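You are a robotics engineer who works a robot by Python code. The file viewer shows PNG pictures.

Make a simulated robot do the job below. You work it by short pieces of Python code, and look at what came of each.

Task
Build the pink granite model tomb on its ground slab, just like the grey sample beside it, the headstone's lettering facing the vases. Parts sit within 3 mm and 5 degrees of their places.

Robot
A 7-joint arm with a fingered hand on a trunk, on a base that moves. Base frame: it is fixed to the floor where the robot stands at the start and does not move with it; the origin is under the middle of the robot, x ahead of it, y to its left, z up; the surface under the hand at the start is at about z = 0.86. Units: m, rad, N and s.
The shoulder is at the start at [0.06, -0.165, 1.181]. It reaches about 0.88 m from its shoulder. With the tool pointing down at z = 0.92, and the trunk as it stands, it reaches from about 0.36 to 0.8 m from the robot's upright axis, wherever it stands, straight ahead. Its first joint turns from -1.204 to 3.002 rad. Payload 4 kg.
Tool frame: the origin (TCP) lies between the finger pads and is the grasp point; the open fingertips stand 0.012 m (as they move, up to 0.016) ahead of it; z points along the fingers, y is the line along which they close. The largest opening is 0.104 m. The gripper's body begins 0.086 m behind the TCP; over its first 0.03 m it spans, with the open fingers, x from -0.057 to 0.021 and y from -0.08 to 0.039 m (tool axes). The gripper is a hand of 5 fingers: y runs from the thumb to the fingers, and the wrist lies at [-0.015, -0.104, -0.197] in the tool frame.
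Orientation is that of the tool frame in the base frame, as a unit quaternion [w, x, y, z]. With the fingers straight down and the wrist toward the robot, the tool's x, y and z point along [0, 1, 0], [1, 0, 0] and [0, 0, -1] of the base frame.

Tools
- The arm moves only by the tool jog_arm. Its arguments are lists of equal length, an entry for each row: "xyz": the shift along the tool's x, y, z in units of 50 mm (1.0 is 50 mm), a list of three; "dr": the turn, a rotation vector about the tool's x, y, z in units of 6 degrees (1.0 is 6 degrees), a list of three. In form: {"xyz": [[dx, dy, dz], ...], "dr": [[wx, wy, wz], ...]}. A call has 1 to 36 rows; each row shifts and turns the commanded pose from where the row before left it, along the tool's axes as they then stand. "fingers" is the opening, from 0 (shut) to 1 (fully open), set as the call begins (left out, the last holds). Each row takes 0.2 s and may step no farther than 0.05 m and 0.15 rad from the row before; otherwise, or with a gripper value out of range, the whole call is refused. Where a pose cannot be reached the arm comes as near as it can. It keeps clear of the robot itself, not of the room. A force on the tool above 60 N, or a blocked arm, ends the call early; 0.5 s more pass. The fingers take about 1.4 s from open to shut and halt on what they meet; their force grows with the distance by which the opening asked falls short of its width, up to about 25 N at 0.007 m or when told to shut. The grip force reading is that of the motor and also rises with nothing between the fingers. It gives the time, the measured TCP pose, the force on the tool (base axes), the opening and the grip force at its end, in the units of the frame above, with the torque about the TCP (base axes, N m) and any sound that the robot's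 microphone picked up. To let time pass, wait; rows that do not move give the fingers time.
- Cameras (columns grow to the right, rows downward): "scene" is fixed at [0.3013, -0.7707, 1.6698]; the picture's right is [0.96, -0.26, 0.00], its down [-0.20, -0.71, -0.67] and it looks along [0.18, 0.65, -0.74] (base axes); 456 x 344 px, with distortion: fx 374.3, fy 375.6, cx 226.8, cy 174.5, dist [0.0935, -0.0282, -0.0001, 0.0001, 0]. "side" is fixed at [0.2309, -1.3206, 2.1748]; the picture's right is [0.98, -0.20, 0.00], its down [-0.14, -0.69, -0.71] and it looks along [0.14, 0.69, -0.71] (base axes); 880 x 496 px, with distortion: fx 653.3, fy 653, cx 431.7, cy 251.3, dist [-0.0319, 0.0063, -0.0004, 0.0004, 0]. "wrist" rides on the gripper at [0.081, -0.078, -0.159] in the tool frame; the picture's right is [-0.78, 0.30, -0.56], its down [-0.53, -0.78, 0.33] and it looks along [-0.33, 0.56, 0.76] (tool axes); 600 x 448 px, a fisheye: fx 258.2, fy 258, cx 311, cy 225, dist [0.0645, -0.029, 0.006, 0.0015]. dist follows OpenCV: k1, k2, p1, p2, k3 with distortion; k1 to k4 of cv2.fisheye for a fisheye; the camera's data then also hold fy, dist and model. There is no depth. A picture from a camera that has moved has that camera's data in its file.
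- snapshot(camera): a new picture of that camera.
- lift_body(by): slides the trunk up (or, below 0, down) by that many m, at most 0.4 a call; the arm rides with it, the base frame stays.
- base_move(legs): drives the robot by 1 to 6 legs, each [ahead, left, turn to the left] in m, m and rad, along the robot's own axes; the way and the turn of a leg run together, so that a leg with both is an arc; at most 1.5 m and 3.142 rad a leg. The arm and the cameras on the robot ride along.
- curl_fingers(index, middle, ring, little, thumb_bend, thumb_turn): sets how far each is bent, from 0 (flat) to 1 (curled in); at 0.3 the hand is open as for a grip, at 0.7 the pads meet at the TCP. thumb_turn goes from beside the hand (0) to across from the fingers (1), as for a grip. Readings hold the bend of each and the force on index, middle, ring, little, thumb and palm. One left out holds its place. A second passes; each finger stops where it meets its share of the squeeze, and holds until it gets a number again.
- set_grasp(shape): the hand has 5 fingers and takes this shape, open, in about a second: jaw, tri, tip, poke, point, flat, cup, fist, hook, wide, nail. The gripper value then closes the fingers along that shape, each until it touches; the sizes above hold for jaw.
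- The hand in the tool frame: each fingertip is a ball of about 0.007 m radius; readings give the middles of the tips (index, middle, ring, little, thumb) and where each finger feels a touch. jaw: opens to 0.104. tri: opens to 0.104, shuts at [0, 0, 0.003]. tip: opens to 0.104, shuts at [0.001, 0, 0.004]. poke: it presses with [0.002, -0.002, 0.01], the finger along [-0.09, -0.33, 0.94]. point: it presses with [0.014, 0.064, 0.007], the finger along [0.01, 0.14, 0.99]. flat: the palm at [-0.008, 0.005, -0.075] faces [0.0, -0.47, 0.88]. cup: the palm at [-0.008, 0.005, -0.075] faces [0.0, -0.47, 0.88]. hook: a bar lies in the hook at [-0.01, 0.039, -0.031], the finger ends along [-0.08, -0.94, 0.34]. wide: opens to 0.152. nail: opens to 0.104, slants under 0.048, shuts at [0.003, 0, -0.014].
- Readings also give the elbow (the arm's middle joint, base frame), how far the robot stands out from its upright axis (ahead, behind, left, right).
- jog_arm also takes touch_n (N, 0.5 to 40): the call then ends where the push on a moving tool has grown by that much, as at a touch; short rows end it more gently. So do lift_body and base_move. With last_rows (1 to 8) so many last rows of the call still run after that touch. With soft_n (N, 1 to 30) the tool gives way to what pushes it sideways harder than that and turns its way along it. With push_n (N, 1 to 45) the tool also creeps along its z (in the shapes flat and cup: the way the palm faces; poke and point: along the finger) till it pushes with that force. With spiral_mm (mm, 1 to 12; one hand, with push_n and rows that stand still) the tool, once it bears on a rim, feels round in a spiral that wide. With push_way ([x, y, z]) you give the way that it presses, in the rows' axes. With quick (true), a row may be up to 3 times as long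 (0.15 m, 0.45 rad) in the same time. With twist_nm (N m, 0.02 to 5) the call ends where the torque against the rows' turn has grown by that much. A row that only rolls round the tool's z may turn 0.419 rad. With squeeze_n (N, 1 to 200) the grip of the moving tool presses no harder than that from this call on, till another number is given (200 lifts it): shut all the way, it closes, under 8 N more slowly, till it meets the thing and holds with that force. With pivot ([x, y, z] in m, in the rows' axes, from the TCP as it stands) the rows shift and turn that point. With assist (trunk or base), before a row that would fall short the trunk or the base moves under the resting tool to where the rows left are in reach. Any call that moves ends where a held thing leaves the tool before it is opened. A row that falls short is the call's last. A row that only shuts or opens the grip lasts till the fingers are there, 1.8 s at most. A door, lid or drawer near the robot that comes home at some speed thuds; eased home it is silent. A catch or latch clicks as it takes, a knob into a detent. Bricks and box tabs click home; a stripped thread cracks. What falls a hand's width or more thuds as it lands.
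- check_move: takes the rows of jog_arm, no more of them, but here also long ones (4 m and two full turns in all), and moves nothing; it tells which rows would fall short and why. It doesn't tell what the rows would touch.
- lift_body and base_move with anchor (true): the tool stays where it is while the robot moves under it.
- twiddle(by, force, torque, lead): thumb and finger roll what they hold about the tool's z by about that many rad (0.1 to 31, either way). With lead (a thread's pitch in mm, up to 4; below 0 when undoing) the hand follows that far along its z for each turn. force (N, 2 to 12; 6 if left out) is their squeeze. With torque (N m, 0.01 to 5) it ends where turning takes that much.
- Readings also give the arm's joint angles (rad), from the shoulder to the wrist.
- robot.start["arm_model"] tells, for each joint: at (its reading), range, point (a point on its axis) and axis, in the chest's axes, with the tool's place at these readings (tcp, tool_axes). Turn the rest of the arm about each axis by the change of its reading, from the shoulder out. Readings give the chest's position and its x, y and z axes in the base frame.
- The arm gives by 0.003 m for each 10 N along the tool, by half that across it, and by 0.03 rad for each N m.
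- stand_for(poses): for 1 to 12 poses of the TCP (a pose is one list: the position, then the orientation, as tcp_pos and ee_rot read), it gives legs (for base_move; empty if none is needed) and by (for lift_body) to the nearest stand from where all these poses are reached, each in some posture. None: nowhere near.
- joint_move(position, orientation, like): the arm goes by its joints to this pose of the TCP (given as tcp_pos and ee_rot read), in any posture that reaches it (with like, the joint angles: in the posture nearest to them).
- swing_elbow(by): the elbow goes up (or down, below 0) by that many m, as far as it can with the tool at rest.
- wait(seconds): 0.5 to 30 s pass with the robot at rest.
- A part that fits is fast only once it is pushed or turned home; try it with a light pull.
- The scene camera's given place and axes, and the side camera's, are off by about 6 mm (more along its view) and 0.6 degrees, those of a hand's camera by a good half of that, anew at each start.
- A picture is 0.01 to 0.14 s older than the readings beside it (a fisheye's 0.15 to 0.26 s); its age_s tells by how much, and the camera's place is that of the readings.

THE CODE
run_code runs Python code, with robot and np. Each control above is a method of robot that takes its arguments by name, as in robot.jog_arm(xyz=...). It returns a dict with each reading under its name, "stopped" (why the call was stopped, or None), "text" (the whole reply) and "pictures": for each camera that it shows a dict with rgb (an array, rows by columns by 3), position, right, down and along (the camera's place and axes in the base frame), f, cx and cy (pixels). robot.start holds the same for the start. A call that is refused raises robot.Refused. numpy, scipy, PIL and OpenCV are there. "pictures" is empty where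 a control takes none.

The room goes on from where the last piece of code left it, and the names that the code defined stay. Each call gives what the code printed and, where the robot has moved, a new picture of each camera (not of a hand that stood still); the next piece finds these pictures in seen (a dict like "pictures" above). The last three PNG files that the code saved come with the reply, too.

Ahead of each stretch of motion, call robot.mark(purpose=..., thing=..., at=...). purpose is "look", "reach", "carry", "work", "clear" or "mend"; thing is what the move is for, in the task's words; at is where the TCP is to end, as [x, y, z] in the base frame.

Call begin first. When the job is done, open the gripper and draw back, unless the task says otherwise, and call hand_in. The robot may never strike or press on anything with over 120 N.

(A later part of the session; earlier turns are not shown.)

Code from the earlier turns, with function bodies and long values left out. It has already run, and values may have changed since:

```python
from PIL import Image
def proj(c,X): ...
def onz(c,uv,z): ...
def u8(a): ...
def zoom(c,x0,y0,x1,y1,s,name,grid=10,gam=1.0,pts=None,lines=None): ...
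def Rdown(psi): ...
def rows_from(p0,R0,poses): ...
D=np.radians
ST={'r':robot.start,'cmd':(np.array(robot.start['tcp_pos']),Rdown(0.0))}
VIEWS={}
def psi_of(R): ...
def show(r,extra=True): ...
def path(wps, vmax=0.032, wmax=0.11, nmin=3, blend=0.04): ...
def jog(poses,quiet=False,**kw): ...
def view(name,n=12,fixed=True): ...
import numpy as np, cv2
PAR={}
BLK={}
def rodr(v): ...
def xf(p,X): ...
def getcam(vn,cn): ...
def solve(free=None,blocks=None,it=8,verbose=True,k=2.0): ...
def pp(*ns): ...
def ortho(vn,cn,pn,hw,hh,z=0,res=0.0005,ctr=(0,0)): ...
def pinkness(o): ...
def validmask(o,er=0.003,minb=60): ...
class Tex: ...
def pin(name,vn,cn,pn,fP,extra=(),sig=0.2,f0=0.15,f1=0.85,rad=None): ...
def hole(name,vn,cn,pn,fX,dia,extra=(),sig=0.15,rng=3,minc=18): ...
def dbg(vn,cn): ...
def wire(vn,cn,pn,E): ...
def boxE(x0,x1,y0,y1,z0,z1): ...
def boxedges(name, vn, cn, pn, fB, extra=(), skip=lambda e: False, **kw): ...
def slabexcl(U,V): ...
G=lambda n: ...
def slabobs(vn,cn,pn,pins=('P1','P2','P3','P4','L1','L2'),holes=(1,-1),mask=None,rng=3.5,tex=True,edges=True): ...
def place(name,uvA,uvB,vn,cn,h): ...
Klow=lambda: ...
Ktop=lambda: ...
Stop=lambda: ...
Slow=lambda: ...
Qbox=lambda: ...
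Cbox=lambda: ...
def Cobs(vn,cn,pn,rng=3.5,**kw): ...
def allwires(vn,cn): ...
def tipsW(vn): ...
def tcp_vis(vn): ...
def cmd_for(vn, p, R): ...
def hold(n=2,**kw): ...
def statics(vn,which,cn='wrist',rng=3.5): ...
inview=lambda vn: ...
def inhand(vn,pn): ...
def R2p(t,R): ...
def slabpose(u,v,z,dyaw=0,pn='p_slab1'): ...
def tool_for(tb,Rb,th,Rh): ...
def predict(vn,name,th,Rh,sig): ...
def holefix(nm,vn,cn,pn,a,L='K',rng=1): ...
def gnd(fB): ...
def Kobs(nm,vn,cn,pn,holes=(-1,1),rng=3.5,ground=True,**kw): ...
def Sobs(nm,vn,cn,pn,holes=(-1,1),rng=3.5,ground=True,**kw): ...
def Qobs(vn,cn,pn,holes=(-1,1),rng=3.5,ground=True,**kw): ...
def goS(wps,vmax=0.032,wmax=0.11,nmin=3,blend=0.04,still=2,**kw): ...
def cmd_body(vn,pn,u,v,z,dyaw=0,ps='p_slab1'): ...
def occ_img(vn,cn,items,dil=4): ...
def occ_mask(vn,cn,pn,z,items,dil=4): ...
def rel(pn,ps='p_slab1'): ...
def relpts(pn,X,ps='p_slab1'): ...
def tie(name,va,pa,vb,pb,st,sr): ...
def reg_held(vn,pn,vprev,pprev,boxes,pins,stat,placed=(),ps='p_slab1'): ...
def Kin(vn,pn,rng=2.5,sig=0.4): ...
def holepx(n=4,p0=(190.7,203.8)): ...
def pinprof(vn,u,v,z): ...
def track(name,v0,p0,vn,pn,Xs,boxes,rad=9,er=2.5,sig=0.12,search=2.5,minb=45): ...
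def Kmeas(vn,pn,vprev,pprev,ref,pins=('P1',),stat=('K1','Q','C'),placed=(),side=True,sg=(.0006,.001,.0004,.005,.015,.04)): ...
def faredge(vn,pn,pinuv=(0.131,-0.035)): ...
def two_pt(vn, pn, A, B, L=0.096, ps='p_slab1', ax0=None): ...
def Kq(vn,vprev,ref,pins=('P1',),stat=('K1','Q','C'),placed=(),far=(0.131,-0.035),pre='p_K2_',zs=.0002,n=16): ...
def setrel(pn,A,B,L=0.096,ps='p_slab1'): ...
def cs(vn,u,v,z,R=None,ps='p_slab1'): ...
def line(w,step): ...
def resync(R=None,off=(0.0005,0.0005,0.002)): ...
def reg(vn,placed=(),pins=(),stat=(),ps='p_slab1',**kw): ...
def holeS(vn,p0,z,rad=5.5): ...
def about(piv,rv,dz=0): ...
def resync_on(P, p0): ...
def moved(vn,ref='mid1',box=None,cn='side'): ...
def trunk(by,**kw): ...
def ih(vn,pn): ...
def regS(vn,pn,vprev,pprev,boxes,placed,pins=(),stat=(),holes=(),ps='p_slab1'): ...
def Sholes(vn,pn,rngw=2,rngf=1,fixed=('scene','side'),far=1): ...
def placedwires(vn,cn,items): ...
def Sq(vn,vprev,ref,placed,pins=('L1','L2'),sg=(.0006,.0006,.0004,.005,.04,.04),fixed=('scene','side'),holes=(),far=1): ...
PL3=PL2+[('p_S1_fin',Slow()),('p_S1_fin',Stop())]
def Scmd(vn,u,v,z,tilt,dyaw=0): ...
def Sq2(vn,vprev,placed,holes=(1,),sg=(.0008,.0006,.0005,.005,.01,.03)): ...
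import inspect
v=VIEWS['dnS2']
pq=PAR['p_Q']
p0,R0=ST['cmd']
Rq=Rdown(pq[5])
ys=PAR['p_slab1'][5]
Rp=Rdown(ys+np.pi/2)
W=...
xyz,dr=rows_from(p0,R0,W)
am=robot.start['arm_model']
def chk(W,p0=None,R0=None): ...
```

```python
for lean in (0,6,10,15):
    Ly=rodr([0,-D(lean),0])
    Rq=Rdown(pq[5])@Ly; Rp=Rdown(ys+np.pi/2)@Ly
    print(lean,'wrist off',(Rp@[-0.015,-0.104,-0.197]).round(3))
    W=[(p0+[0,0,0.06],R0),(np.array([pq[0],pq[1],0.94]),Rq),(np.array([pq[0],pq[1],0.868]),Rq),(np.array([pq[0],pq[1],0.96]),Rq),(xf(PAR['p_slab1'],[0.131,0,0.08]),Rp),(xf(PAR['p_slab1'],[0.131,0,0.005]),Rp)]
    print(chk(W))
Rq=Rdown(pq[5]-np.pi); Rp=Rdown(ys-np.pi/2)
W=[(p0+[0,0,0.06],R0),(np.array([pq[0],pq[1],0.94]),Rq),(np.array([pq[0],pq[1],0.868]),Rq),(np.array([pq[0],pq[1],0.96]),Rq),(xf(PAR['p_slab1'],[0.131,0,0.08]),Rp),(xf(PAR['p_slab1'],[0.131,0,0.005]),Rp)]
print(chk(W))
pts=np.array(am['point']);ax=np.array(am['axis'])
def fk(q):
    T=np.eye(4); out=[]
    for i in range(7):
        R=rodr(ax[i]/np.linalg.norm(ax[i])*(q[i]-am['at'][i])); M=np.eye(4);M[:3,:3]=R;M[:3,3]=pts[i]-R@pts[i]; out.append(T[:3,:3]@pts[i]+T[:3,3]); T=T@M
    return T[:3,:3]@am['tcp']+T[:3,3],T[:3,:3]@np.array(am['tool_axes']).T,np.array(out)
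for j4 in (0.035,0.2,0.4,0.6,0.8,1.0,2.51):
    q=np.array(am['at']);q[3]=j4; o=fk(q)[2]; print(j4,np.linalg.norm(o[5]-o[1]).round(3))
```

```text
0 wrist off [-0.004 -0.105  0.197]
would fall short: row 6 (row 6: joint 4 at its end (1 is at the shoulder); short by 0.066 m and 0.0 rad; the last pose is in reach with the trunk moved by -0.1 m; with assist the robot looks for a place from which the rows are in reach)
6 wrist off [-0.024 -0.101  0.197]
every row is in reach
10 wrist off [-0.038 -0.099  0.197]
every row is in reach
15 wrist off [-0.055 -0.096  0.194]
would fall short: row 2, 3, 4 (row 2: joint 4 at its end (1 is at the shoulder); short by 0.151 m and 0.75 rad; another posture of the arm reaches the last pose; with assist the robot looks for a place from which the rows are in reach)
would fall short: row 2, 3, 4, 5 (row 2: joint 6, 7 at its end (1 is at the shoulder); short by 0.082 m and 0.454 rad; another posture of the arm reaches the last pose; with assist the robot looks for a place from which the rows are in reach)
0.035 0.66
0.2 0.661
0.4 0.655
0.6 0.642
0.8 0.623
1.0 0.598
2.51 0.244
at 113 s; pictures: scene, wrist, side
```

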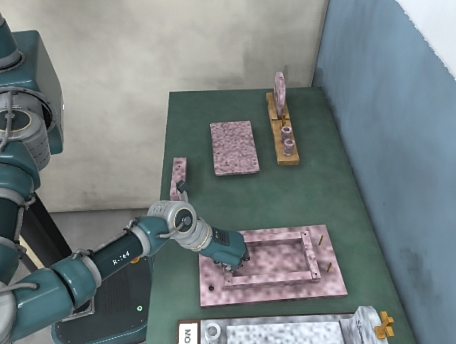

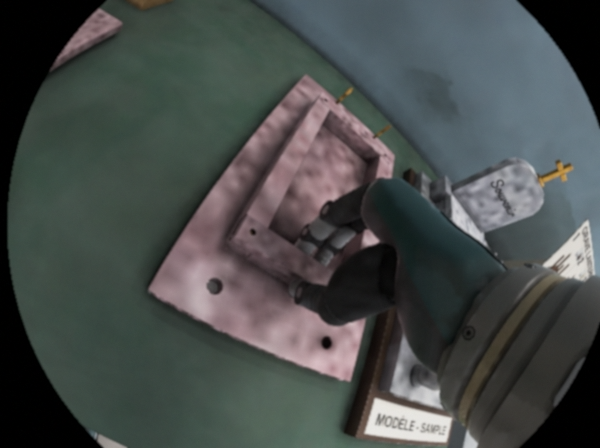

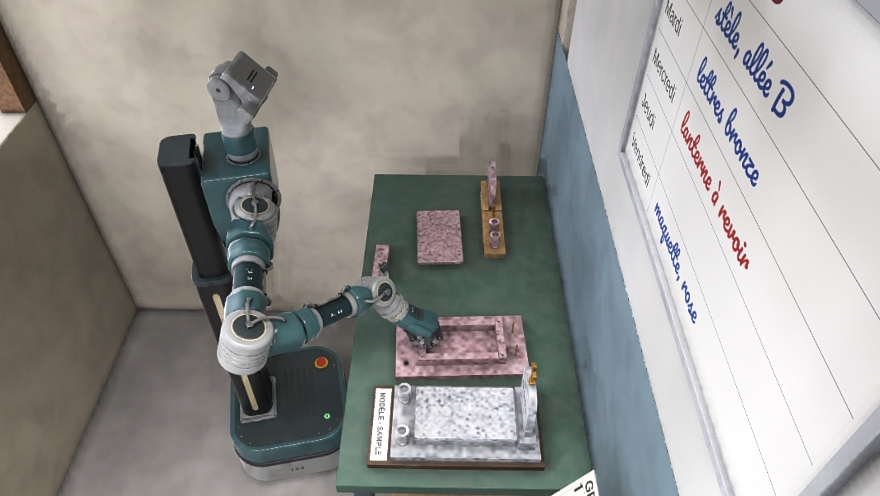

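```python
p0,R0=ST['cmd']
robot.mark(purpose='clear',thing='foot kerb',at=list(p0+[0,0,0.055]))
P=[ST['cmd']]*2+path([(p0+[0,0,0.055],R0)],vmax=0.025)
jog(P,fingers=0.34)
LyQ=rodr([0,-D(10),0]); Rq=Rdown(pq[5])@LyQ
hq=np.array([pq[0],pq[1],0.930])
robot.mark(purpose='reach',thing='plinth',at=[pq[0],pq[1],0.868])
p1,_=ST['cmd']
goS([(np.array([0.385,-0.22,0.965]),Rdown(D(38))@rodr([0,-D(5),0])),(hq,Rq)],fingers=1.0,still=0,blend=0.1)
r=robot.set_grasp(shape='wide'); ST['r']=r; show(r)
print(r['fingertips'],r['gripper_width'],r['bend'],r['joint angles'])
view('hovQ')
zoom(VIEWS['hovQ']['wrist'],100,50,500,400,2.4,'a.png',grid=50)
```

```text
t 115.9 stopped None tcp [0.4087, -0.3589, 0.9503] psi -9.98 zaxis [-0.0071 -0.0164 -0.9998] | err mm [ 1.4 -2.9  0.9] deg [-0.17  0.3   0.02]
  F [0.5, -0.2, -0.5] T [0.01, -0.02, 0.01] w 0.0359 gf 0.1 ff [0.1, 0.0, 0.0, 0.1, 0.1, 0.0]
   fingertips: [[0.0093, 0.0244, 0.0042], [-0.0093, 0.0251, 0.0043], [-0.0239, -0.007, -0.0564], [-0.036, -0.0089, -0.0617], [-0.0005, -0.0255, 0.0029]]
   joint angles: [1.419, 1.73, -1.548, 2.3, 0.995, -1.031, 0.911]
   elbow: [0.0279, -0.5021, 1.1852]
   joints allow a turn about the tool's z of: [2.094, -3.665]
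   chest position: [0.0023, -0.0046, 1.1807]
t 119.5 stopped None tcp [0.3479, -0.0684, 0.9312] psi 75.81 zaxis [ 0.1612 -0.0441 -0.9859] | err mm [-1.8 -3.7  1.2] deg [-0.09  0.42 -0.05]
  F [0.2, 0.7, -0.1] T [0.02, 0.0, -0.02] w 0.0982 gf 0.0 ff [0.0, 0.0, 0.0, 0.0, 0.0, 0.1]
   fingertips: [[0.0092, 0.0584, 0.0033], [-0.0089, 0.0588, 0.0045], [-0.0239, -0.007, -0.0564], [-0.036, -0.0089, -0.0617], [0.0016, -0.0588, 0.0019]]
   joint angles: [1.368, 1.154, -1.59, 2.489, 1.168, -0.876, 0.035]
   elbow: [0.2124, -0.4687, 1.1508]
   joints allow a turn about the tool's z of: [0.0, -3.84]
   chest position: [0.0025, -0.0022, 1.1828]
t 120.4 stopped None tcp [0.348, -0.0686, 0.9314] psi 75.81 zaxis [ 0.1614 -0.0422 -0.986 ] | err mm [-1.7 -3.9  1.4] deg [ 0.02  0.4  -0.04]
  F [-0.3, 0.2, 0.2] T [0.01, -0.02, 0.03] w 0.1497 gf 0.1 ff [0.0, 0.1, 0.1, 0.0, 0.0, 0.0]
   fingertips: [[0.0056, 0.0815, -0.0125], [-0.0116, 0.0821, -0.0123], [-0.0284, 0.073, -0.0112], [-0.0451, 0.0687, -0.0293], [-0.001, -0.083, -0.0157]]
   joint angles: [1.368, 1.155, -1.588, 2.489, 1.169, -0.876, 0.035]
   elbow: [0.2127, -0.4685, 1.1508]
   chest position: [0.0024, -0.0023, 1.1828]
[[0.0056, 0.0815, -0.0125], [-0.0116, 0.0821, -0.0123], [-0.0284, 0.073, -0.0112], [-0.0451, 0.0687, -0.0293], [-0.001, -0.083, -0.0157]] 0.1497 [0.14, 0.16, 0.21, 0.14, 0.0, 1.0] [1.368, 1.155, -1.588, 2.489, 1.169, -0.876, 0.035]
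hovQ cam in tool [ 0.0796 -0.0768 -0.1585]
at 120 s; pictures: scene, wrist, side, a.png
```

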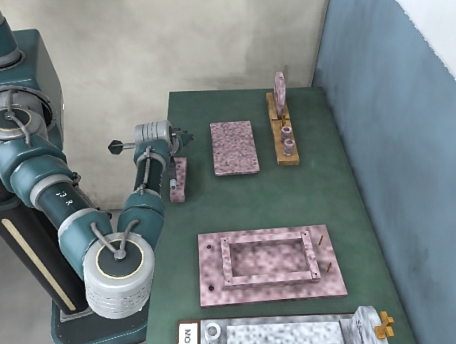

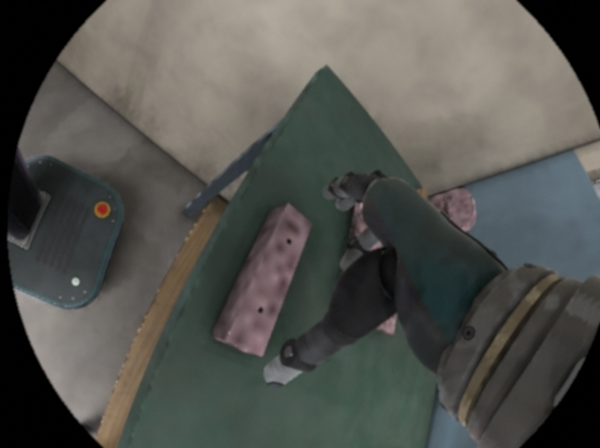

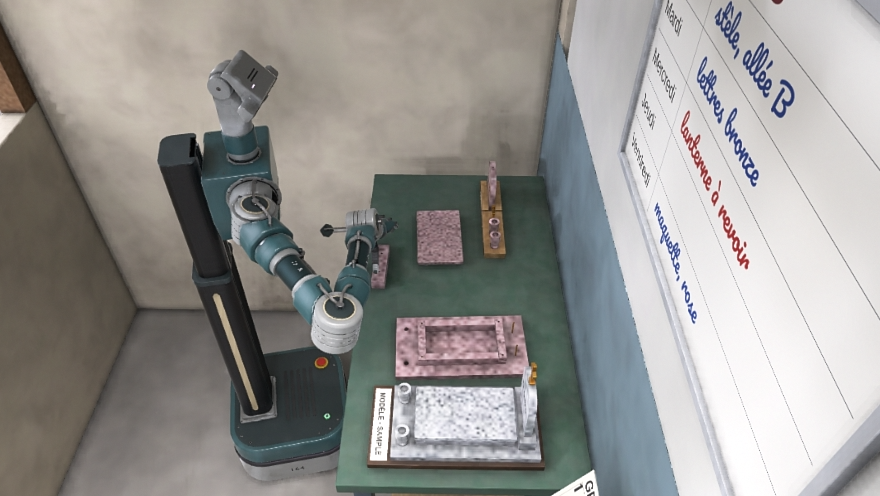

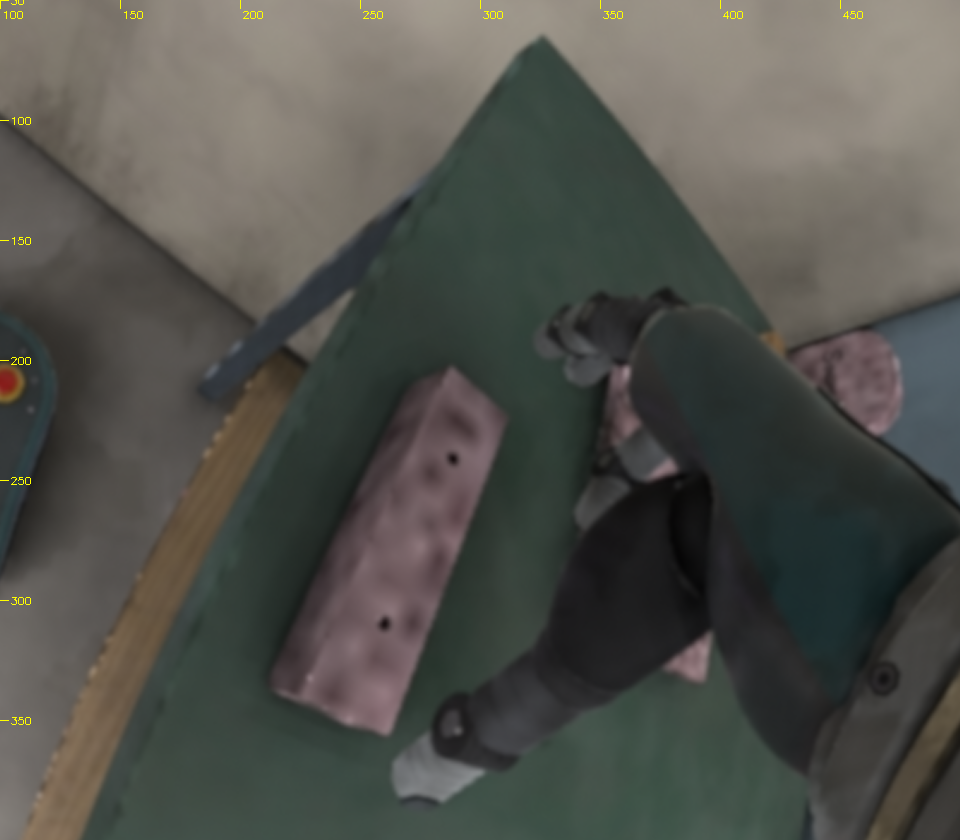

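```python
vn='hovQ'
c=getcam(vn,'wrist'); 
for it in range(2):
    print(Qobs(vn,'wrist','p_Q',rng=6 if it==0 else 3)); solve(free=['d_'+vn],blocks=inview(vn),verbose=False)
pp('d_'+vn); 
pa,Ra=tcp_vis(vn); print('tcp vis',pa.round(4),psi_of(Ra)); ih(vn,'p_Q'); print(inhand(vn,'p_Q'))
c=getcam(vn,'wrist')
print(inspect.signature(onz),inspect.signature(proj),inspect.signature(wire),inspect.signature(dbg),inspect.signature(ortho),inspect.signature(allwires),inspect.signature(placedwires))
def toolplane(vn,x,y0,y1,z0,z1,s,name,gam=0.7):
    c=getcam(vn,'wrist'); pa,Ra=tcp_vis(vn)
    Y,Z=np.meshgrid(np.arange(y0,y1,1/s),np.arange(z0,z1,1/s)); X=np.c_[np.full(Y.size,x),Y.ravel(),Z.ravel()]/1000
    q=proj(c,pa+X@Ra.T).reshape(*Y.shape,2).astype(np.float32)
    o=cv2.remap(c['rgb'].astype(np.float32),q[...,0],q[...,1],cv2.INTER_CUBIC); o=u8(255*(np.clip(o,0,255)/255)**gam).copy()
    for y in range(int(np.ceil(y0/10))*10,y1,10): cv2.line(o,(int((y-y0)*s),0),(int((y-y0)*s),o.shape[0]),(255,255,0),1) if y%20==0 else None; cv2.putText(o,str(y),(int((y-y0)*s)+2,12),0,0.35,(255,255,0),1)
    for z in range(int(np.ceil(z0/10))*10,z1,10): cv2.line(o,(0,int((z-z0)*s)),(o.shape[1],int((z-z0)*s)),(255,255,0),1) if z%20==0 else None; cv2.putText(o,str(z),(2,int((z-z0)*s)-2),0,0.35,(255,255,0),1)
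    Image.fromarray(o).save(name)
toolplane(vn,0,-110,110,-110,10,5.5,'a.png')
zoom(c,240,150,420,400,4,'b.png',grid=20,gam=0.6,pts=proj(c,pa+np.array(ST['r']['fingertips'])@Ra.T))
```

```text
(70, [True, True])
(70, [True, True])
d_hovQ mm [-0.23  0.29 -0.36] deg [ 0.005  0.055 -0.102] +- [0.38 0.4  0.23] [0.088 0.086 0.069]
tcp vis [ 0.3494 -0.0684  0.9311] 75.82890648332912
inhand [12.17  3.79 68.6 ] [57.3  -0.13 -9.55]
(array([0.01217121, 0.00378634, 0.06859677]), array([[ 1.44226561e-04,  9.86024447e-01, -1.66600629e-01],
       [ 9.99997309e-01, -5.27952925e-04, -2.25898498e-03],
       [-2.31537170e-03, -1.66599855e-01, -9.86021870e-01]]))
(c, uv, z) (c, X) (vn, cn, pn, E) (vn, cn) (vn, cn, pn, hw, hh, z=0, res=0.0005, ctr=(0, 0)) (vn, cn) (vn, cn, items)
at 120 s; pictures: a.png, b.png
```

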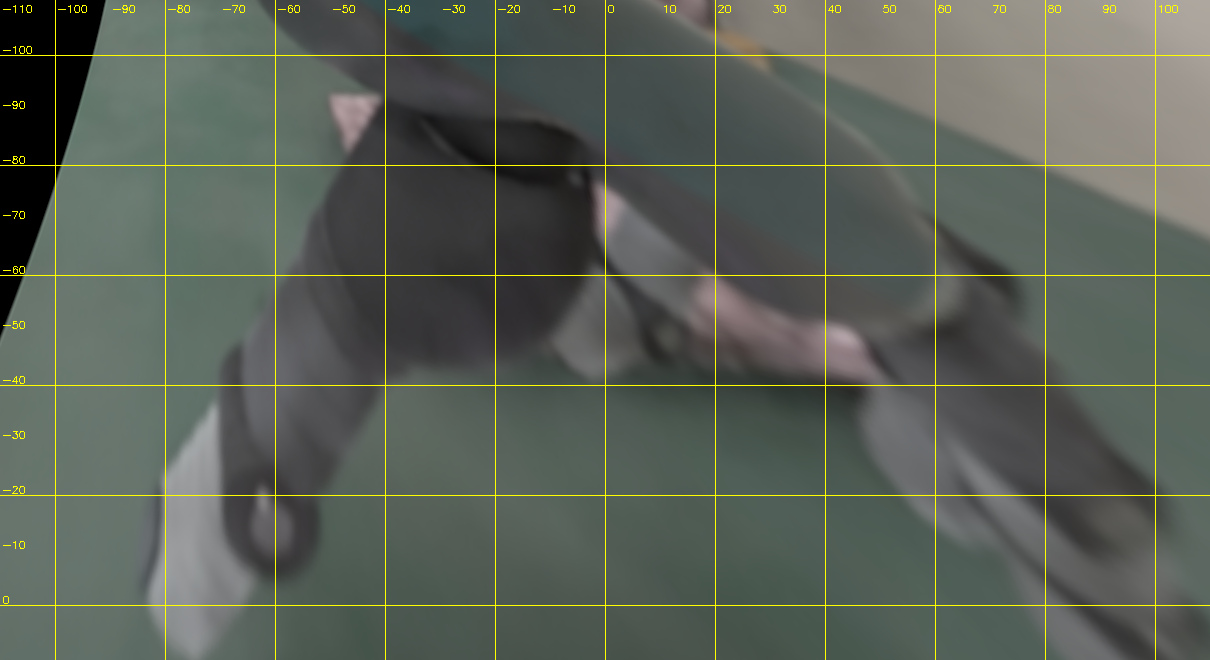

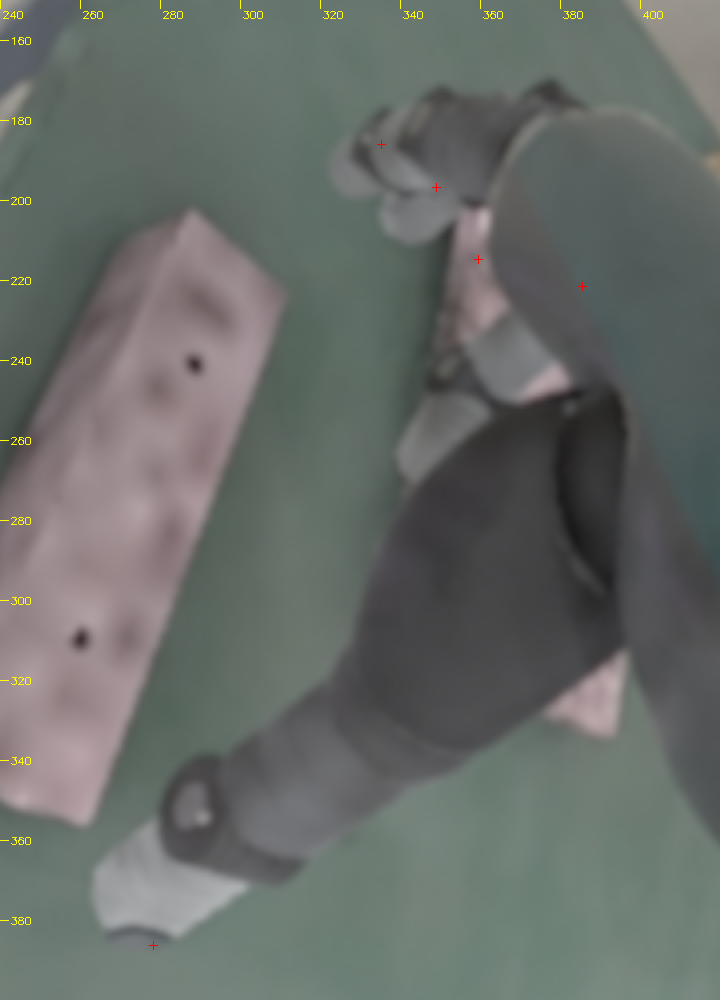

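```python
r=robot.wait(seconds=0.5); ST['r']=r; show(r)
view('hovQ'); vn='hovQ'
for k in [k for k in BLK if inview(vn)(k)]: BLK.pop(k)
for it in range(2):
    print(Qobs(vn,'wrist','p_Q',rng=6 if it==0 else 3)); solve(free=['d_'+vn],blocks=inview(vn),verbose=False)
pp('d_'+vn); 
pa,Ra=tcp_vis(vn); print('tcp vis',pa.round(4),psi_of(Ra)); ih(vn,'p_Q'); c=getcam(vn,'wrist')
toolplane(vn,0,-110,110,-110,10,5.5,'a.png')
zoom(c,240,150,420,420,3.6,'b.png',grid=20,gam=0.6,pts=proj(c,pa+np.array(ST['r']['fingertips'])@Ra.T))
zoom(VIEWS[vn]['scene'],130,100,230,220,8,'c.png',gam=0.7)
```

```text
t 120.9 stopped None tcp [0.348, -0.0686, 0.9315] psi 75.81 zaxis [ 0.1614 -0.0422 -0.986 ] | err mm [-1.7 -3.9  1.5] deg [ 0.02  0.4  -0.04]
  F [0.8, -0.2, -0.1] T [-0.01, -0.05, 0.02] w 0.1517 gf 0.0 ff [0.0, 0.0, 0.0, 0.0, 0.1, 0.1]
   mean force: [0.45, 0.34, -0.41]
   fingertips: [[0.0066, 0.0829, -0.0134], [-0.0113, 0.0832, -0.0132], [-0.028, 0.0835, -0.017], [-0.0451, 0.0759, -0.0357], [-0.0001, -0.084, -0.0147]]
   joint angles: [1.368, 1.155, -1.588, 2.489, 1.169, -0.876, 0.035]
   elbow: [0.2127, -0.4685, 1.1508]
   chest position: [0.0023, -0.0023, 1.1828]
hovQ cam in tool [ 0.0796 -0.0768 -0.1584]
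(70, [True, True])
(70, [True, True])
d_hovQ mm [-0.12  0.25 -0.49] deg [ 0.011  0.02  -0.108] +- [0.38 0.4  0.22] [0.088 0.086 0.069]
tcp vis [ 0.3493 -0.0683  0.9312] 75.84981506163321
inhand [12.17  3.76 68.77] [57.3  -0.13 -9.55]
at 121 s; pictures: scene, wrist, side, a.png, b.png, c.png
```

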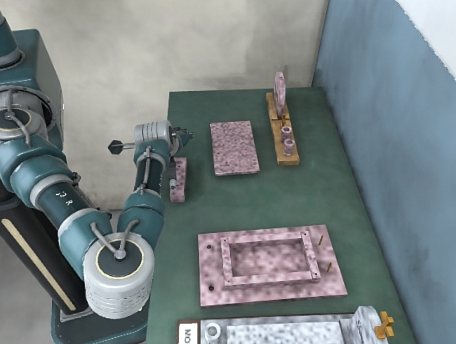

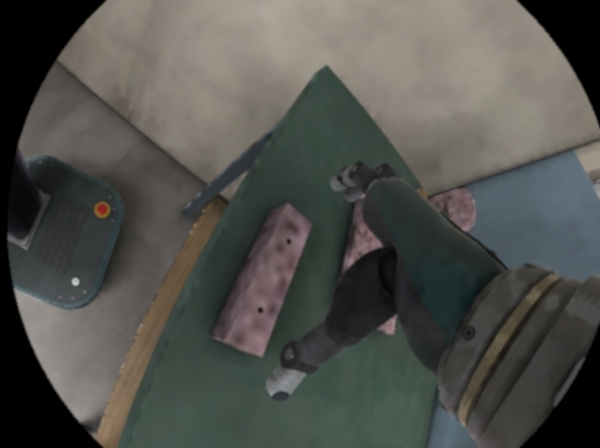

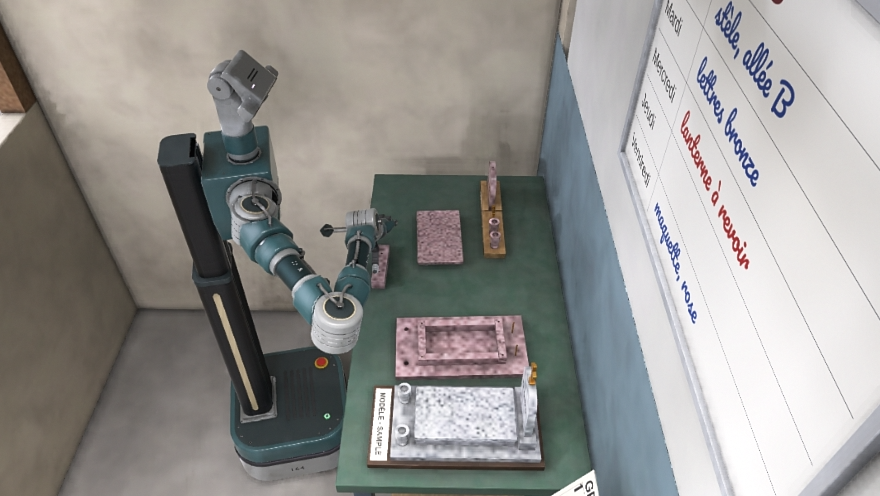

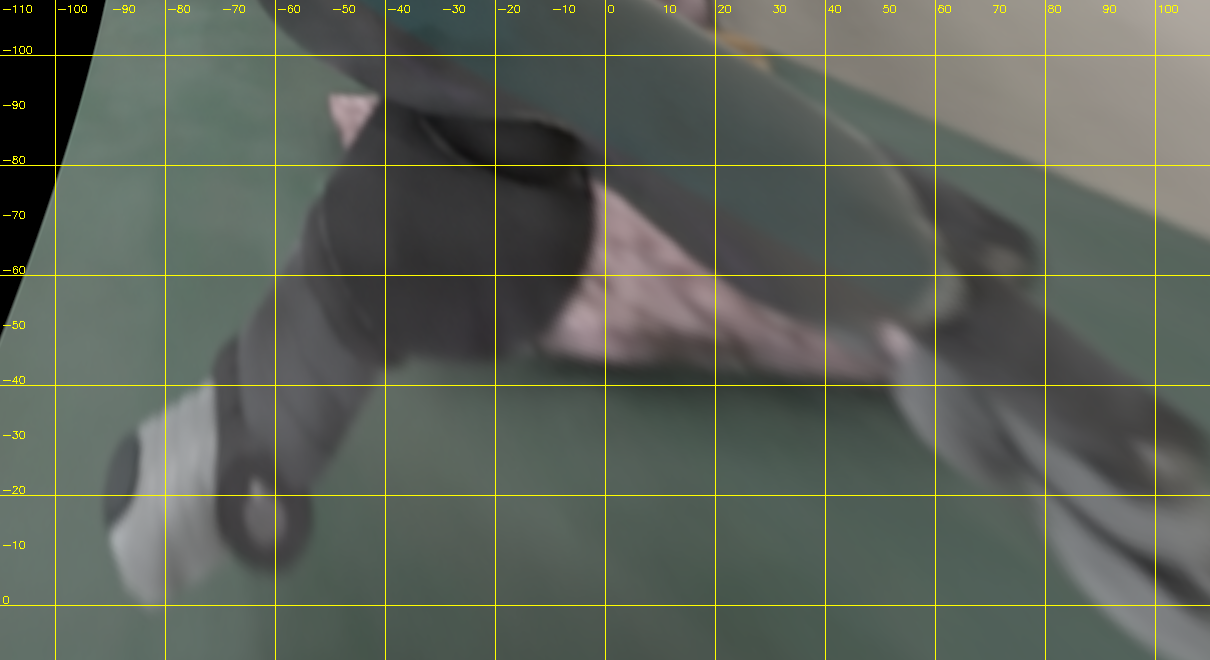

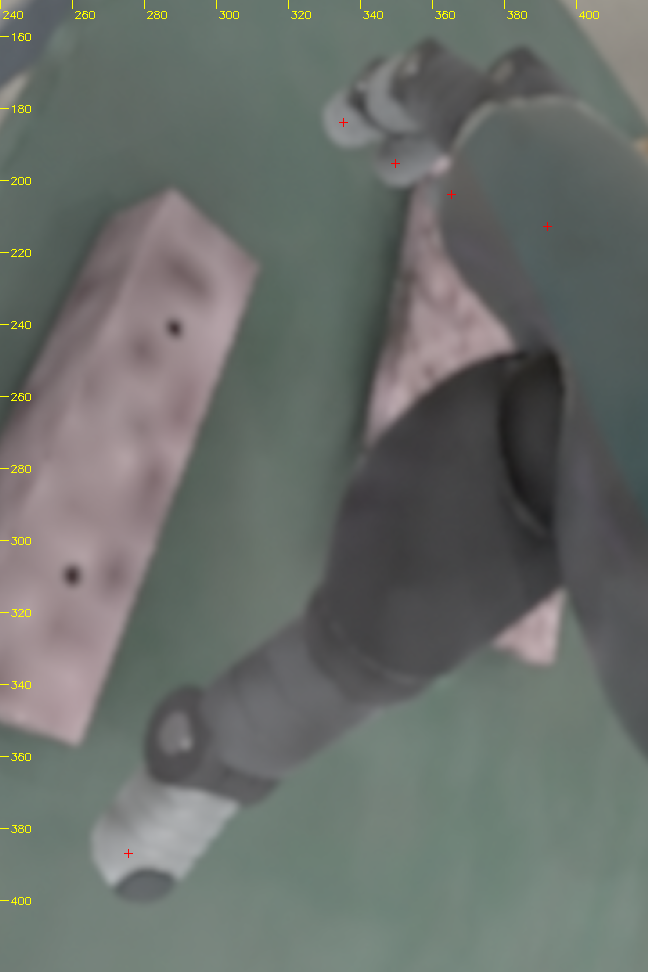

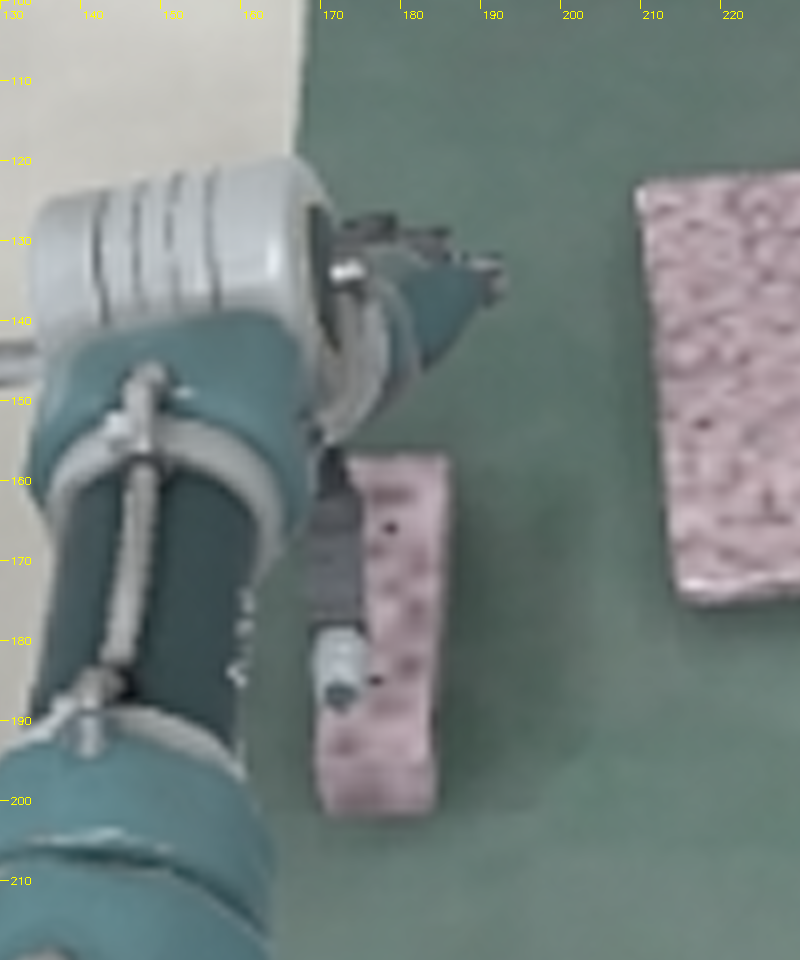

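```python
print(robot.start['gripper_width'],robot.start['fingertips'],robot.start['bend'])
for k,v in VIEWS.items(): print(k,v['r'].get('gripper_width'),v['r'].get('shape'),v['r'].get('bend'),np.array(v['r']['fingertips'])[[0,4]].tolist() if 'fingertips' in v['r'] else None)
c0=robot.start['pictures']['wrist']
a=zoom(c0,240,150,420,420,3.3,None,grid=20,gam=0.6)
b=zoom(VIEWS['hovQ']['wrist'],240,150,420,420,3.3,None,grid=20,gam=0.6)
Image.fromarray(np.hstack([a,b])).save('a.png')
```

```text
0.1035 [[0.0064, 0.0582, 0.0024], [-0.0116, 0.058, 0.0035], [-0.0283, 0.059, 0.0004], [-0.0433, 0.0564, -0.0196], [-0.0001, -0.059, 0.0021]] [0.3, 0.3, 0.3, 0.3, 0.3, 0.97]
start 0.1035 jaw [0.3, 0.3, 0.3, 0.3, 0.3, 0.97] [[0.0064, 0.0582, 0.0024], [-0.0001, -0.059, 0.0021]]
mid1 0.052 tri [0.5, 0.5, 0.95, 0.96, 0.5, 1.0] [[0.0081, 0.0333, 0.0036], [0.0008, -0.0332, 0.0029]]
hovK2 0.0429 tri [0.54, 0.53, 0.95, 0.96, 0.54, 1.0] [[0.0085, 0.0281, 0.0046], [0.0001, -0.0303, 0.0033]]
grK2 0.013 tri [0.65, 0.65, 0.96, 0.97, 0.65, 1.0] [[0.0083, 0.013, 0.0043], [-0.0004, -0.0148, 0.0034]]
upK2 0.0114 tri [0.65, 0.65, 1.0, 1.0, 0.65, 1.0] [[0.009, 0.013, 0.0044], [0.0003, -0.0146, 0.0033]]
upK2b 0.0114 tri [0.65, 0.65, 1.0, 1.0, 0.65, 1.0] [[0.009, 0.013, 0.0044], [0.0003, -0.0146, 0.0033]]
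ovK2 0.0113 tri [0.65, 0.65, 1.0, 1.0, 0.65, 1.0] [[0.009, 0.013, 0.0044], [0.0003, -0.0146, 0.0033]]
ovK2b 0.0113 tri [0.65, 0.65, 1.0, 1.0, 0.65, 1.0] [[0.009, 0.013, 0.0044], [0.0003, -0.0146, 0.0033]]
ovK2c 0.0116 tri [0.65, 0.66, 1.0, 1.0, 0.65, 1.0] [[0.0077, 0.0125, 0.0039], [0.0008, -0.0141, 0.0035]]
ovK2d 0.0111 tri [0.65, 0.66, 1.0, 1.0, 0.65, 1.0] [[0.0077, 0.0125, 0.0039], [0.0005, -0.014, 0.0029]]
ovK2e 0.0111 tri [0.65, 0.66, 1.0, 1.0, 0.65, 1.0] [[0.0077, 0.0125, 0.0039], [0.0005, -0.014, 0.0029]]
ovK2f 0.0111 tri [0.65, 0.66, 1.0, 1.0, 0.65, 1.0] [[0.0077, 0.0125, 0.0039], [0.0005, -0.014, 0.0029]]
ovK2g 0.011 tri [0.66, 0.66, 1.0, 1.0, 0.65, 1.0] [[0.008, 0.0117, 0.0046], [-0.0008, -0.0148, 0.003]]
ovK2h 0.0096 tri [0.66, 0.66, 0.96, 0.96, 0.66, 1.0] [[0.0082, 0.0126, 0.0039], [-0.0003, -0.0127, 0.0034]]
prK2 0.0001 tri [0.72, 0.75, 1.0, 1.0, 0.73, 1.0] [[0.0057, 0.0007, 0.0022], [-0.0014, 0.0096, -0.0012]]
rgK2 0.0132 tri [0.67, 0.67, 1.0, 1.0, 0.63, 1.0] [[0.0098, 0.0123, 0.0043], [0.001, -0.0177, 0.0032]]
rgK2b 0.0132 tri [0.67, 0.67, 1.0, 1.0, 0.63, 1.0] [[0.008, 0.0107, 0.0042], [0.001, -0.0177, 0.0032]]
dnK2 0.0129 tri [0.67, 0.66, 1.0, 1.0, 0.63, 1.0] [[0.0083, 0.012, 0.0039], [0.001, -0.0177, 0.0032]]
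hovK1 0.0369 tri [0.56, 0.55, 0.95, 0.96, 0.56, 1.0] [[0.0086, 0.0266, 0.0037], [-0.0007, -0.0272, 0.003]]
grK1 0.0155 tri [0.65, 0.65, 1.0, 1.0, 0.64, 1.0] [[0.0084, 0.0141, 0.0028], [0.0001, -0.0132, 0.0022]]
ovK1 0.0155 tri [0.65, 0.65, 1.0, 1.0, 0.64, 1.0] [[0.0095, 0.014, 0.0026], [0.0001, -0.0132, 0.0022]]
dnK1 0.0155 tri [0.65, 0.65, 1.0, 1.0, 0.64, 1.0] [[0.0095, 0.014, 0.0026], [0.0003, -0.0141, 0.0019]]
hovS1 0.0376 tri [0.56, 0.56, 0.95, 0.96, 0.55, 1.0] [[0.0088, 0.025, 0.0047], [0.0007, -0.0262, 0.0034]]
grS1 0.0146 tri [0.66, 0.65, 1.0, 1.0, 0.64, 1.0] [[0.0079, 0.0131, 0.0029], [0.0003, -0.0137, 0.002]]
upS1 0.0148 tri [0.66, 0.66, 1.0, 1.0, 0.64, 1.0] [[0.0088, 0.0128, 0.0043], [0.0002, -0.0144, 0.002]]
ovS1 0.0142 tri [0.66, 0.65, 1.0, 1.0, 0.64, 1.0] [[0.0095, 0.012, 0.0045], [-0.0011, -0.0141, 0.0015]]
ovS1b 0.0142 tri [0.66, 0.66, 1.0, 1.0, 0.64, 1.0] [[0.0084, 0.0124, 0.0037], [0.0006, -0.0132, 0.0024]]
ovS1c 0.0142 tri [0.66, 0.66, 1.0, 1.0, 0.64, 1.0] [[0.0084, 0.0124, 0.0037], [0.0005, -0.0156, 0.0031]]
ovS1d 0.0142 tri [0.66, 0.66, 1.0, 1.0, 0.64, 1.0] [[0.0084, 0.0124, 0.0037], [0.0005, -0.0156, 0.0031]]
ovS1e 0.0143 tri [0.66, 0.66, 1.0, 1.0, 0.64, 1.0] [[0.0084, 0.0124, 0.0037], [0.0005, -0.0156, 0.0031]]
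dnS1 0.0142 tri [0.66, 0.66, 1.0, 1.0, 0.64, 1.0] [[0.0082, 0.0123, 0.0043], [-0.0005, -0.0134, 0.0016]]
dnS1b 0.0133 tri [0.66, 0.66, 1.0, 1.0, 0.65, 1.0] [[0.0081, 0.0131, 0.0042], [0.0004, -0.0157, 0.0033]]
dnS1c 0.0145 tri [0.67, 0.66, 1.0, 1.0, 0.64, 1.0] [[0.0083, 0.0118, 0.0026], [0.0004, -0.0157, 0.0033]]
dnS1d 0.0145 tri [0.67, 0.66, 1.0, 1.0, 0.64, 1.0] [[0.0083, 0.0118, 0.0026], [0.0004, -0.0157, 0.0033]]
dnS1e 0.0145 tri [0.67, 0.66, 1.0, 1.0, 0.64, 1.0] [[0.0083, 0.0118, 0.0026], [0.0004, -0.0157, 0.0033]]
hovS2 0.0348 tri [0.56, 0.57, 0.95, 0.96, 0.56, 1.0] [[0.0087, 0.0245, 0.004], [0.0001, -0.0261, 0.0023]]
grS2 0.014 tri [0.65, 0.65, 1.0, 1.0, 0.64, 1.0] [[0.0094, 0.0138, 0.0039], [-0.0001, -0.0125, 0.0022]]
upS2 0.0148 tri [0.65, 0.65, 1.0, 1.0, 0.64, 1.0] [[0.0088, 0.0145, 0.0019], [0.0, -0.0138, 0.0026]]
ovS2 0.0148 tri [0.65, 0.65, 1.0, 1.0, 0.64, 1.0] [[0.0084, 0.0146, 0.0036], [0.0, -0.0138, 0.0026]]
ovS2b 0.0148 tri [0.65, 0.65, 1.0, 1.0, 0.64, 1.0] [[0.0084, 0.0146, 0.0036], [0.0, -0.0138, 0.0026]]
dnS2 0.0147 tri [0.66, 0.66, 1.0, 1.0, 0.64, 1.0] [[0.0087, 0.013, 0.0033], [0.0, -0.0138, 0.0026]]
hovQ 0.1517 wide [0.14, 0.16, 0.13, 0.01, 0.0, 1.0] [[0.0066, 0.0829, -0.0134], [-0.0001, -0.084, -0.0147]]
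at 121 s; pictures: a.png
```

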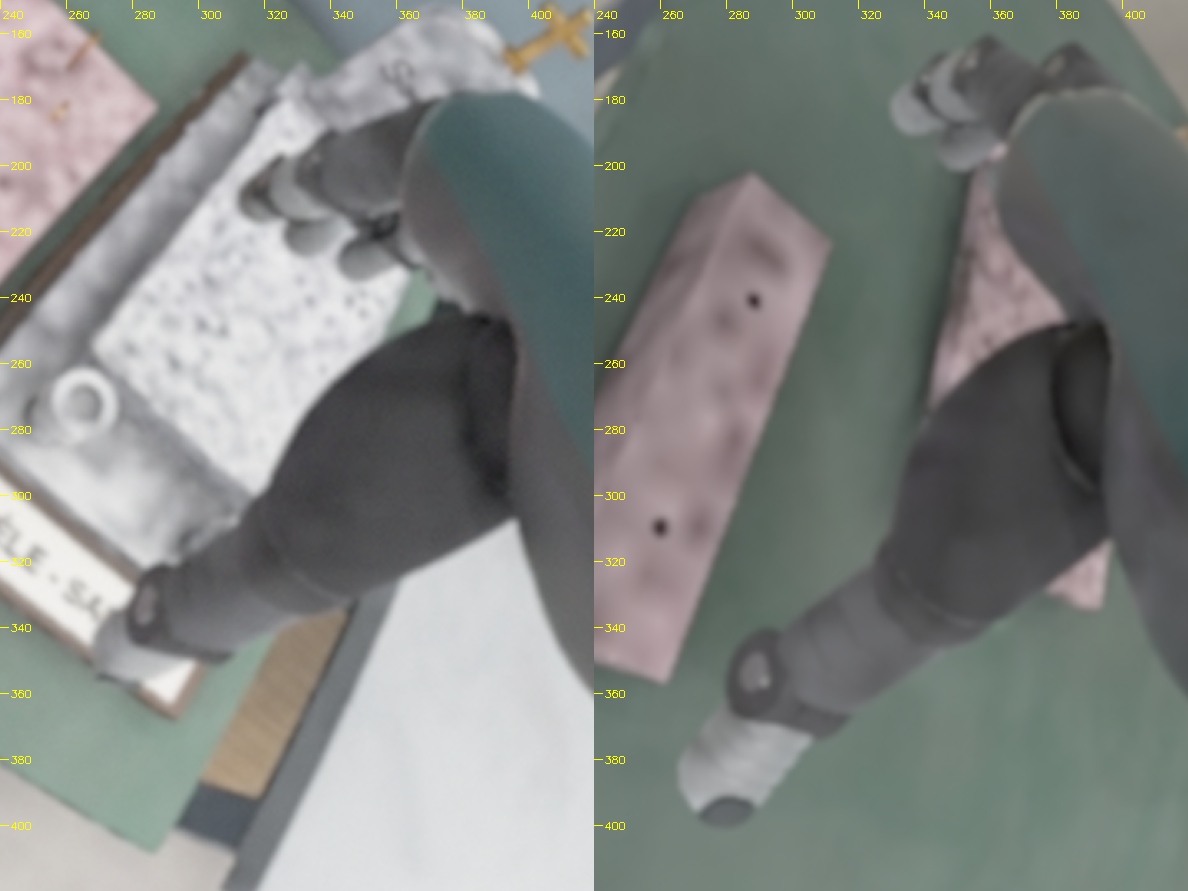

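```python
Rq=Rdown(pq[5]-np.pi/2); Rp=Rdown(ys); p0,R0=ST['cmd']
for up in (0,0.04,0.07,0.1):
    dz=np.array([0,0,-up])
    W=[(np.array([pq[0],pq[1],0.95])+dz,Rdown(D(30))),(np.array([pq[0],pq[1],0.92])+dz,Rq),(np.array([pq[0],pq[1],0.889])+dz,Rq),(np.array([pq[0],pq[1],0.93])+dz,Rq),(np.array([pq[0]+0.06,pq[1]-0.08,0.96])+dz,Rq),(xf(PAR['p_slab1'],[0.131,0,0.08])+dz,Rp),(xf(PAR['p_slab1'],[0.131,0,0.03])+dz,Rp)]
    print(up,chk(W))
```

```text
0 would fall short: row 1, 2, 3, 4, 5 (row 1: joint 4 at its end (1 is at the shoulder); short by 0.017 m and 0.663 rad; another posture of the arm reaches the last pose; with assist the robot looks for a place from which the rows are in reach)
0.04 would fall short: row 1, 2, 3, 4, 5 (row 1: joint 4 at its end (1 is at the shoulder); short by 0.015 m and 0.611 rad; another posture of the arm reaches the last pose; with assist the robot looks for a place from which the rows are in reach)
0.07 would fall short: row 1, 2 (row 1: joint 4 at its end (1 is at the shoulder); short by 0.033 m and 0.541 rad; another posture of the arm reaches the last pose; with assist the robot looks for a place from which the rows are in reach)
0.1 every row is in reach
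at 121 s; pictures: scene, wrist, side
```

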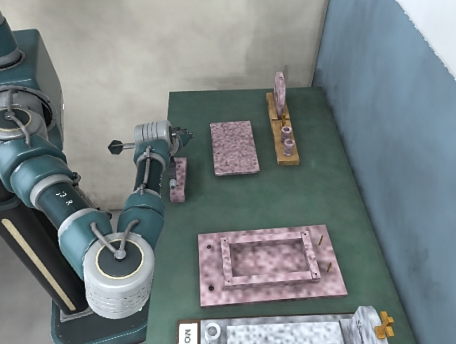

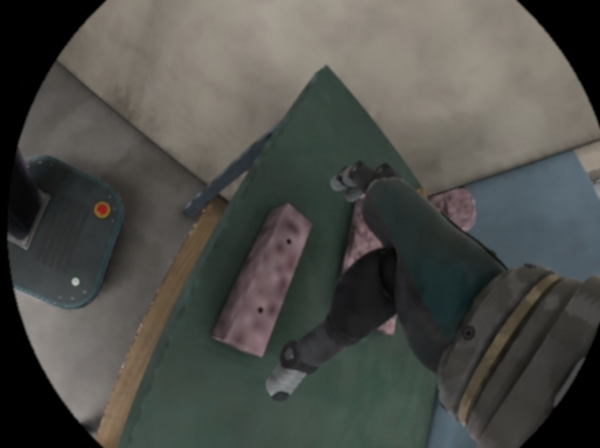

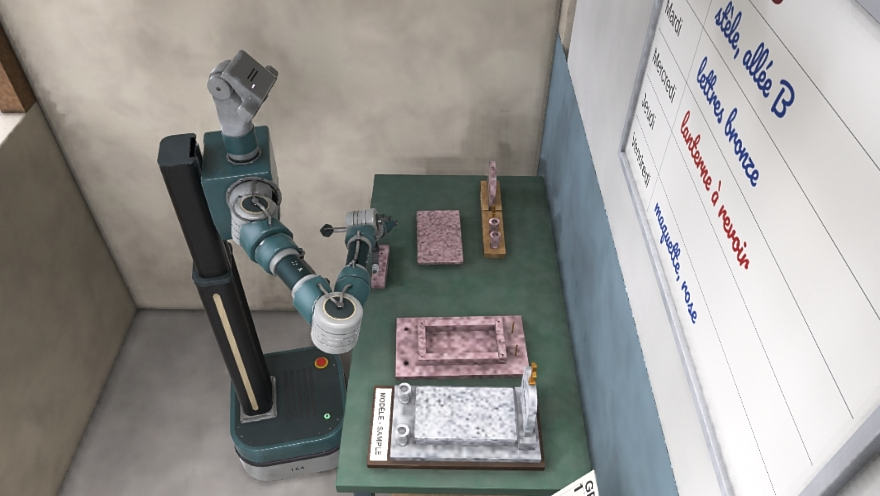

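```python
robot.mark(purpose='reach',thing='plinth',at=[pq[0],pq[1],0.889])
r=robot.set_grasp(shape='tri'); ST['r']=r
r=robot.lift_body(by=0.12,anchor=True); ST['r']=r; show(r)
Rq=Rdown(pq[5]-np.pi/2)
W=[(np.array([pq[0]+0.001,pq[1]+0.002,0.918]),Rq)]
P=path(W); print(chk(P))
```

```text
t 124.2 stopped None tcp [0.3499, -0.0683, 0.9304] psi 75.81 zaxis [ 0.1614 -0.0422 -0.986 ] | err mm [ 0.2 -3.6  0.4] deg [ 0.02  0.4  -0.04]
  F [0.1, -0.6, -0.3] T [-0.02, 0.02, 0.0] w 0.104 gf 0.1 ff [0.0, 0.0, 0.0, 0.0, 0.1, 0.1]
   fingertips: [[0.009, 0.0589, 0.0027], [-0.0086, 0.059, 0.004], [-0.0247, -0.0062, -0.0548], [-0.0358, -0.0074, -0.06], [-0.0001, -0.0598, 0.002]]
   joint angles: [1.096, 1.084, -1.726, 2.323, 0.78, -0.688, 0.075]
   elbow: [0.2147, -0.4584, 1.2179]
   chest position: [0.0023, -0.0038, 1.2999]
every row is in reach
at 124 s; pictures: scene, wrist, side
```

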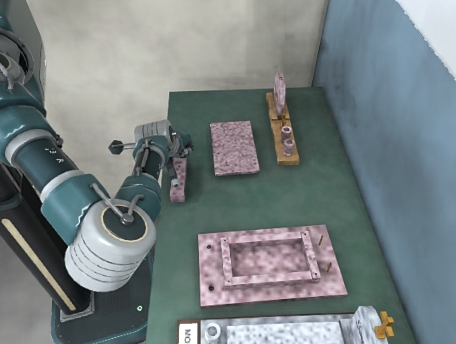

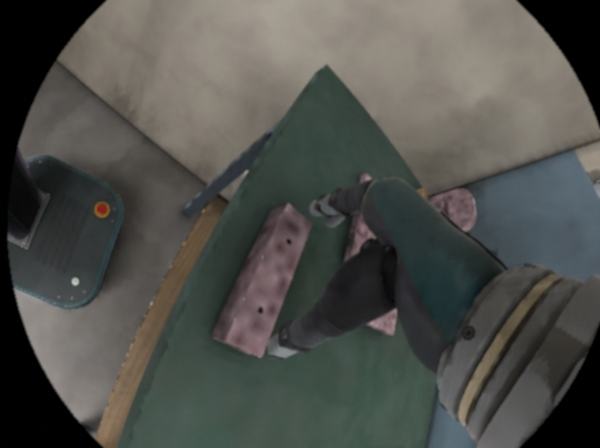

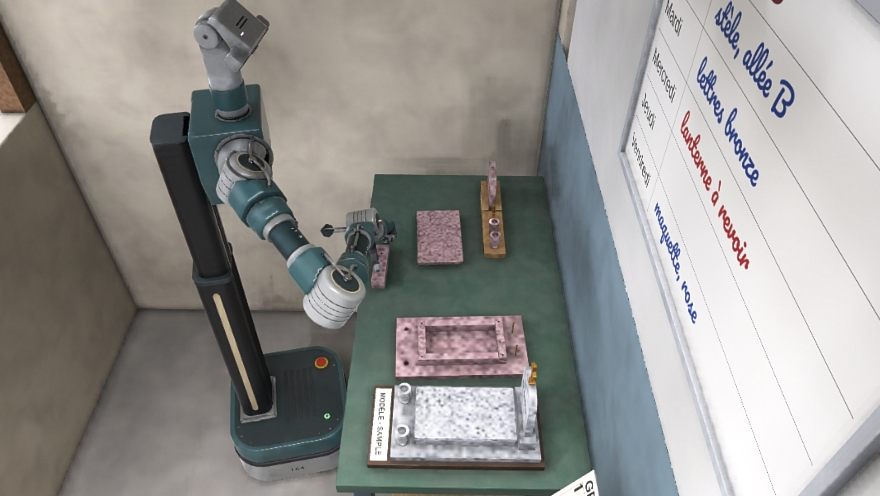

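```python
goS(W,fingers=0.52,still=4)
view('hovQ2'); vn='hovQ2'
for it in range(2):
    print(Qobs(vn,'wrist','p_Q',rng=6 if it==0 else 3)); print(Cobs(vn,'wrist','p_C',rng=6 if it==0 else 3)); solve(free=['d_'+vn],blocks=inview(vn),verbose=False)
pp('d_'+vn); 
pa,Ra=tcp_vis(vn); print('tcp vis',pa.round(4),psi_of(Ra),Ra[:,2]); ih(vn,'p_Q'); c=getcam(vn,'wrist')
zoom(c,100,20,500,400,2.6,'a.png',grid=50,gam=0.7,lines=wire(vn,'wrist','p_Q',boxE(*Qbox()))+wire(vn,'wrist','p_C',boxE(*Cbox())))
```

```text
t 128.5 stopped None tcp [0.3518, -0.0662, 0.9193] psi -13.97 zaxis [ 0.0016  0.0012 -1.    ] | err mm [ 1.1 -3.5  1.3] deg [ 0.07 -0.09  0.17]
  F [-0.8, 0.5, -0.6] T [0.0, 0.04, 0.01] w 0.0541 gf 0.2 ff [0.0, 0.0, 0.1, 0.1, 0.0, 0.1]
   mean force: [-0.11, -0.06, 0.04]
   fingertips: [[0.0091, 0.0345, 0.0035], [-0.0085, 0.0333, 0.0039], [-0.0251, -0.0071, -0.0557], [-0.0377, -0.0084, -0.0624], [0.0009, -0.0353, 0.0037]]
   joint angles: [0.564, 0.702, -1.344, 2.381, 0.054, -1.822, 1.599]
   elbow: [0.2081, -0.371, 1.0727]
   joints allow a turn about the tool's z of: [0.175, -5.411]
   chest position: [0.0028, -0.0028, 1.3006]
hovQ2 cam in tool [ 0.0816 -0.0789 -0.1588]
(43, [True, True])
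80
(43, [True, True])
81
d_hovQ2 mm [-1.3   0.55 -1.26] deg [ 0.064  0.06  -0.008] +- [0.22 0.22 0.19] [0.046 0.049 0.029]
tcp vis [ 0.35   -0.0639  0.9191] -13.9549091956743 [ 0.00202635  0.00160827 -0.99999665]
inhand [-0.98 -0.19 57.7 ] [ 0.19  0.12 -0.09]
at 129 s; pictures: scene, wrist, side, a.png
```

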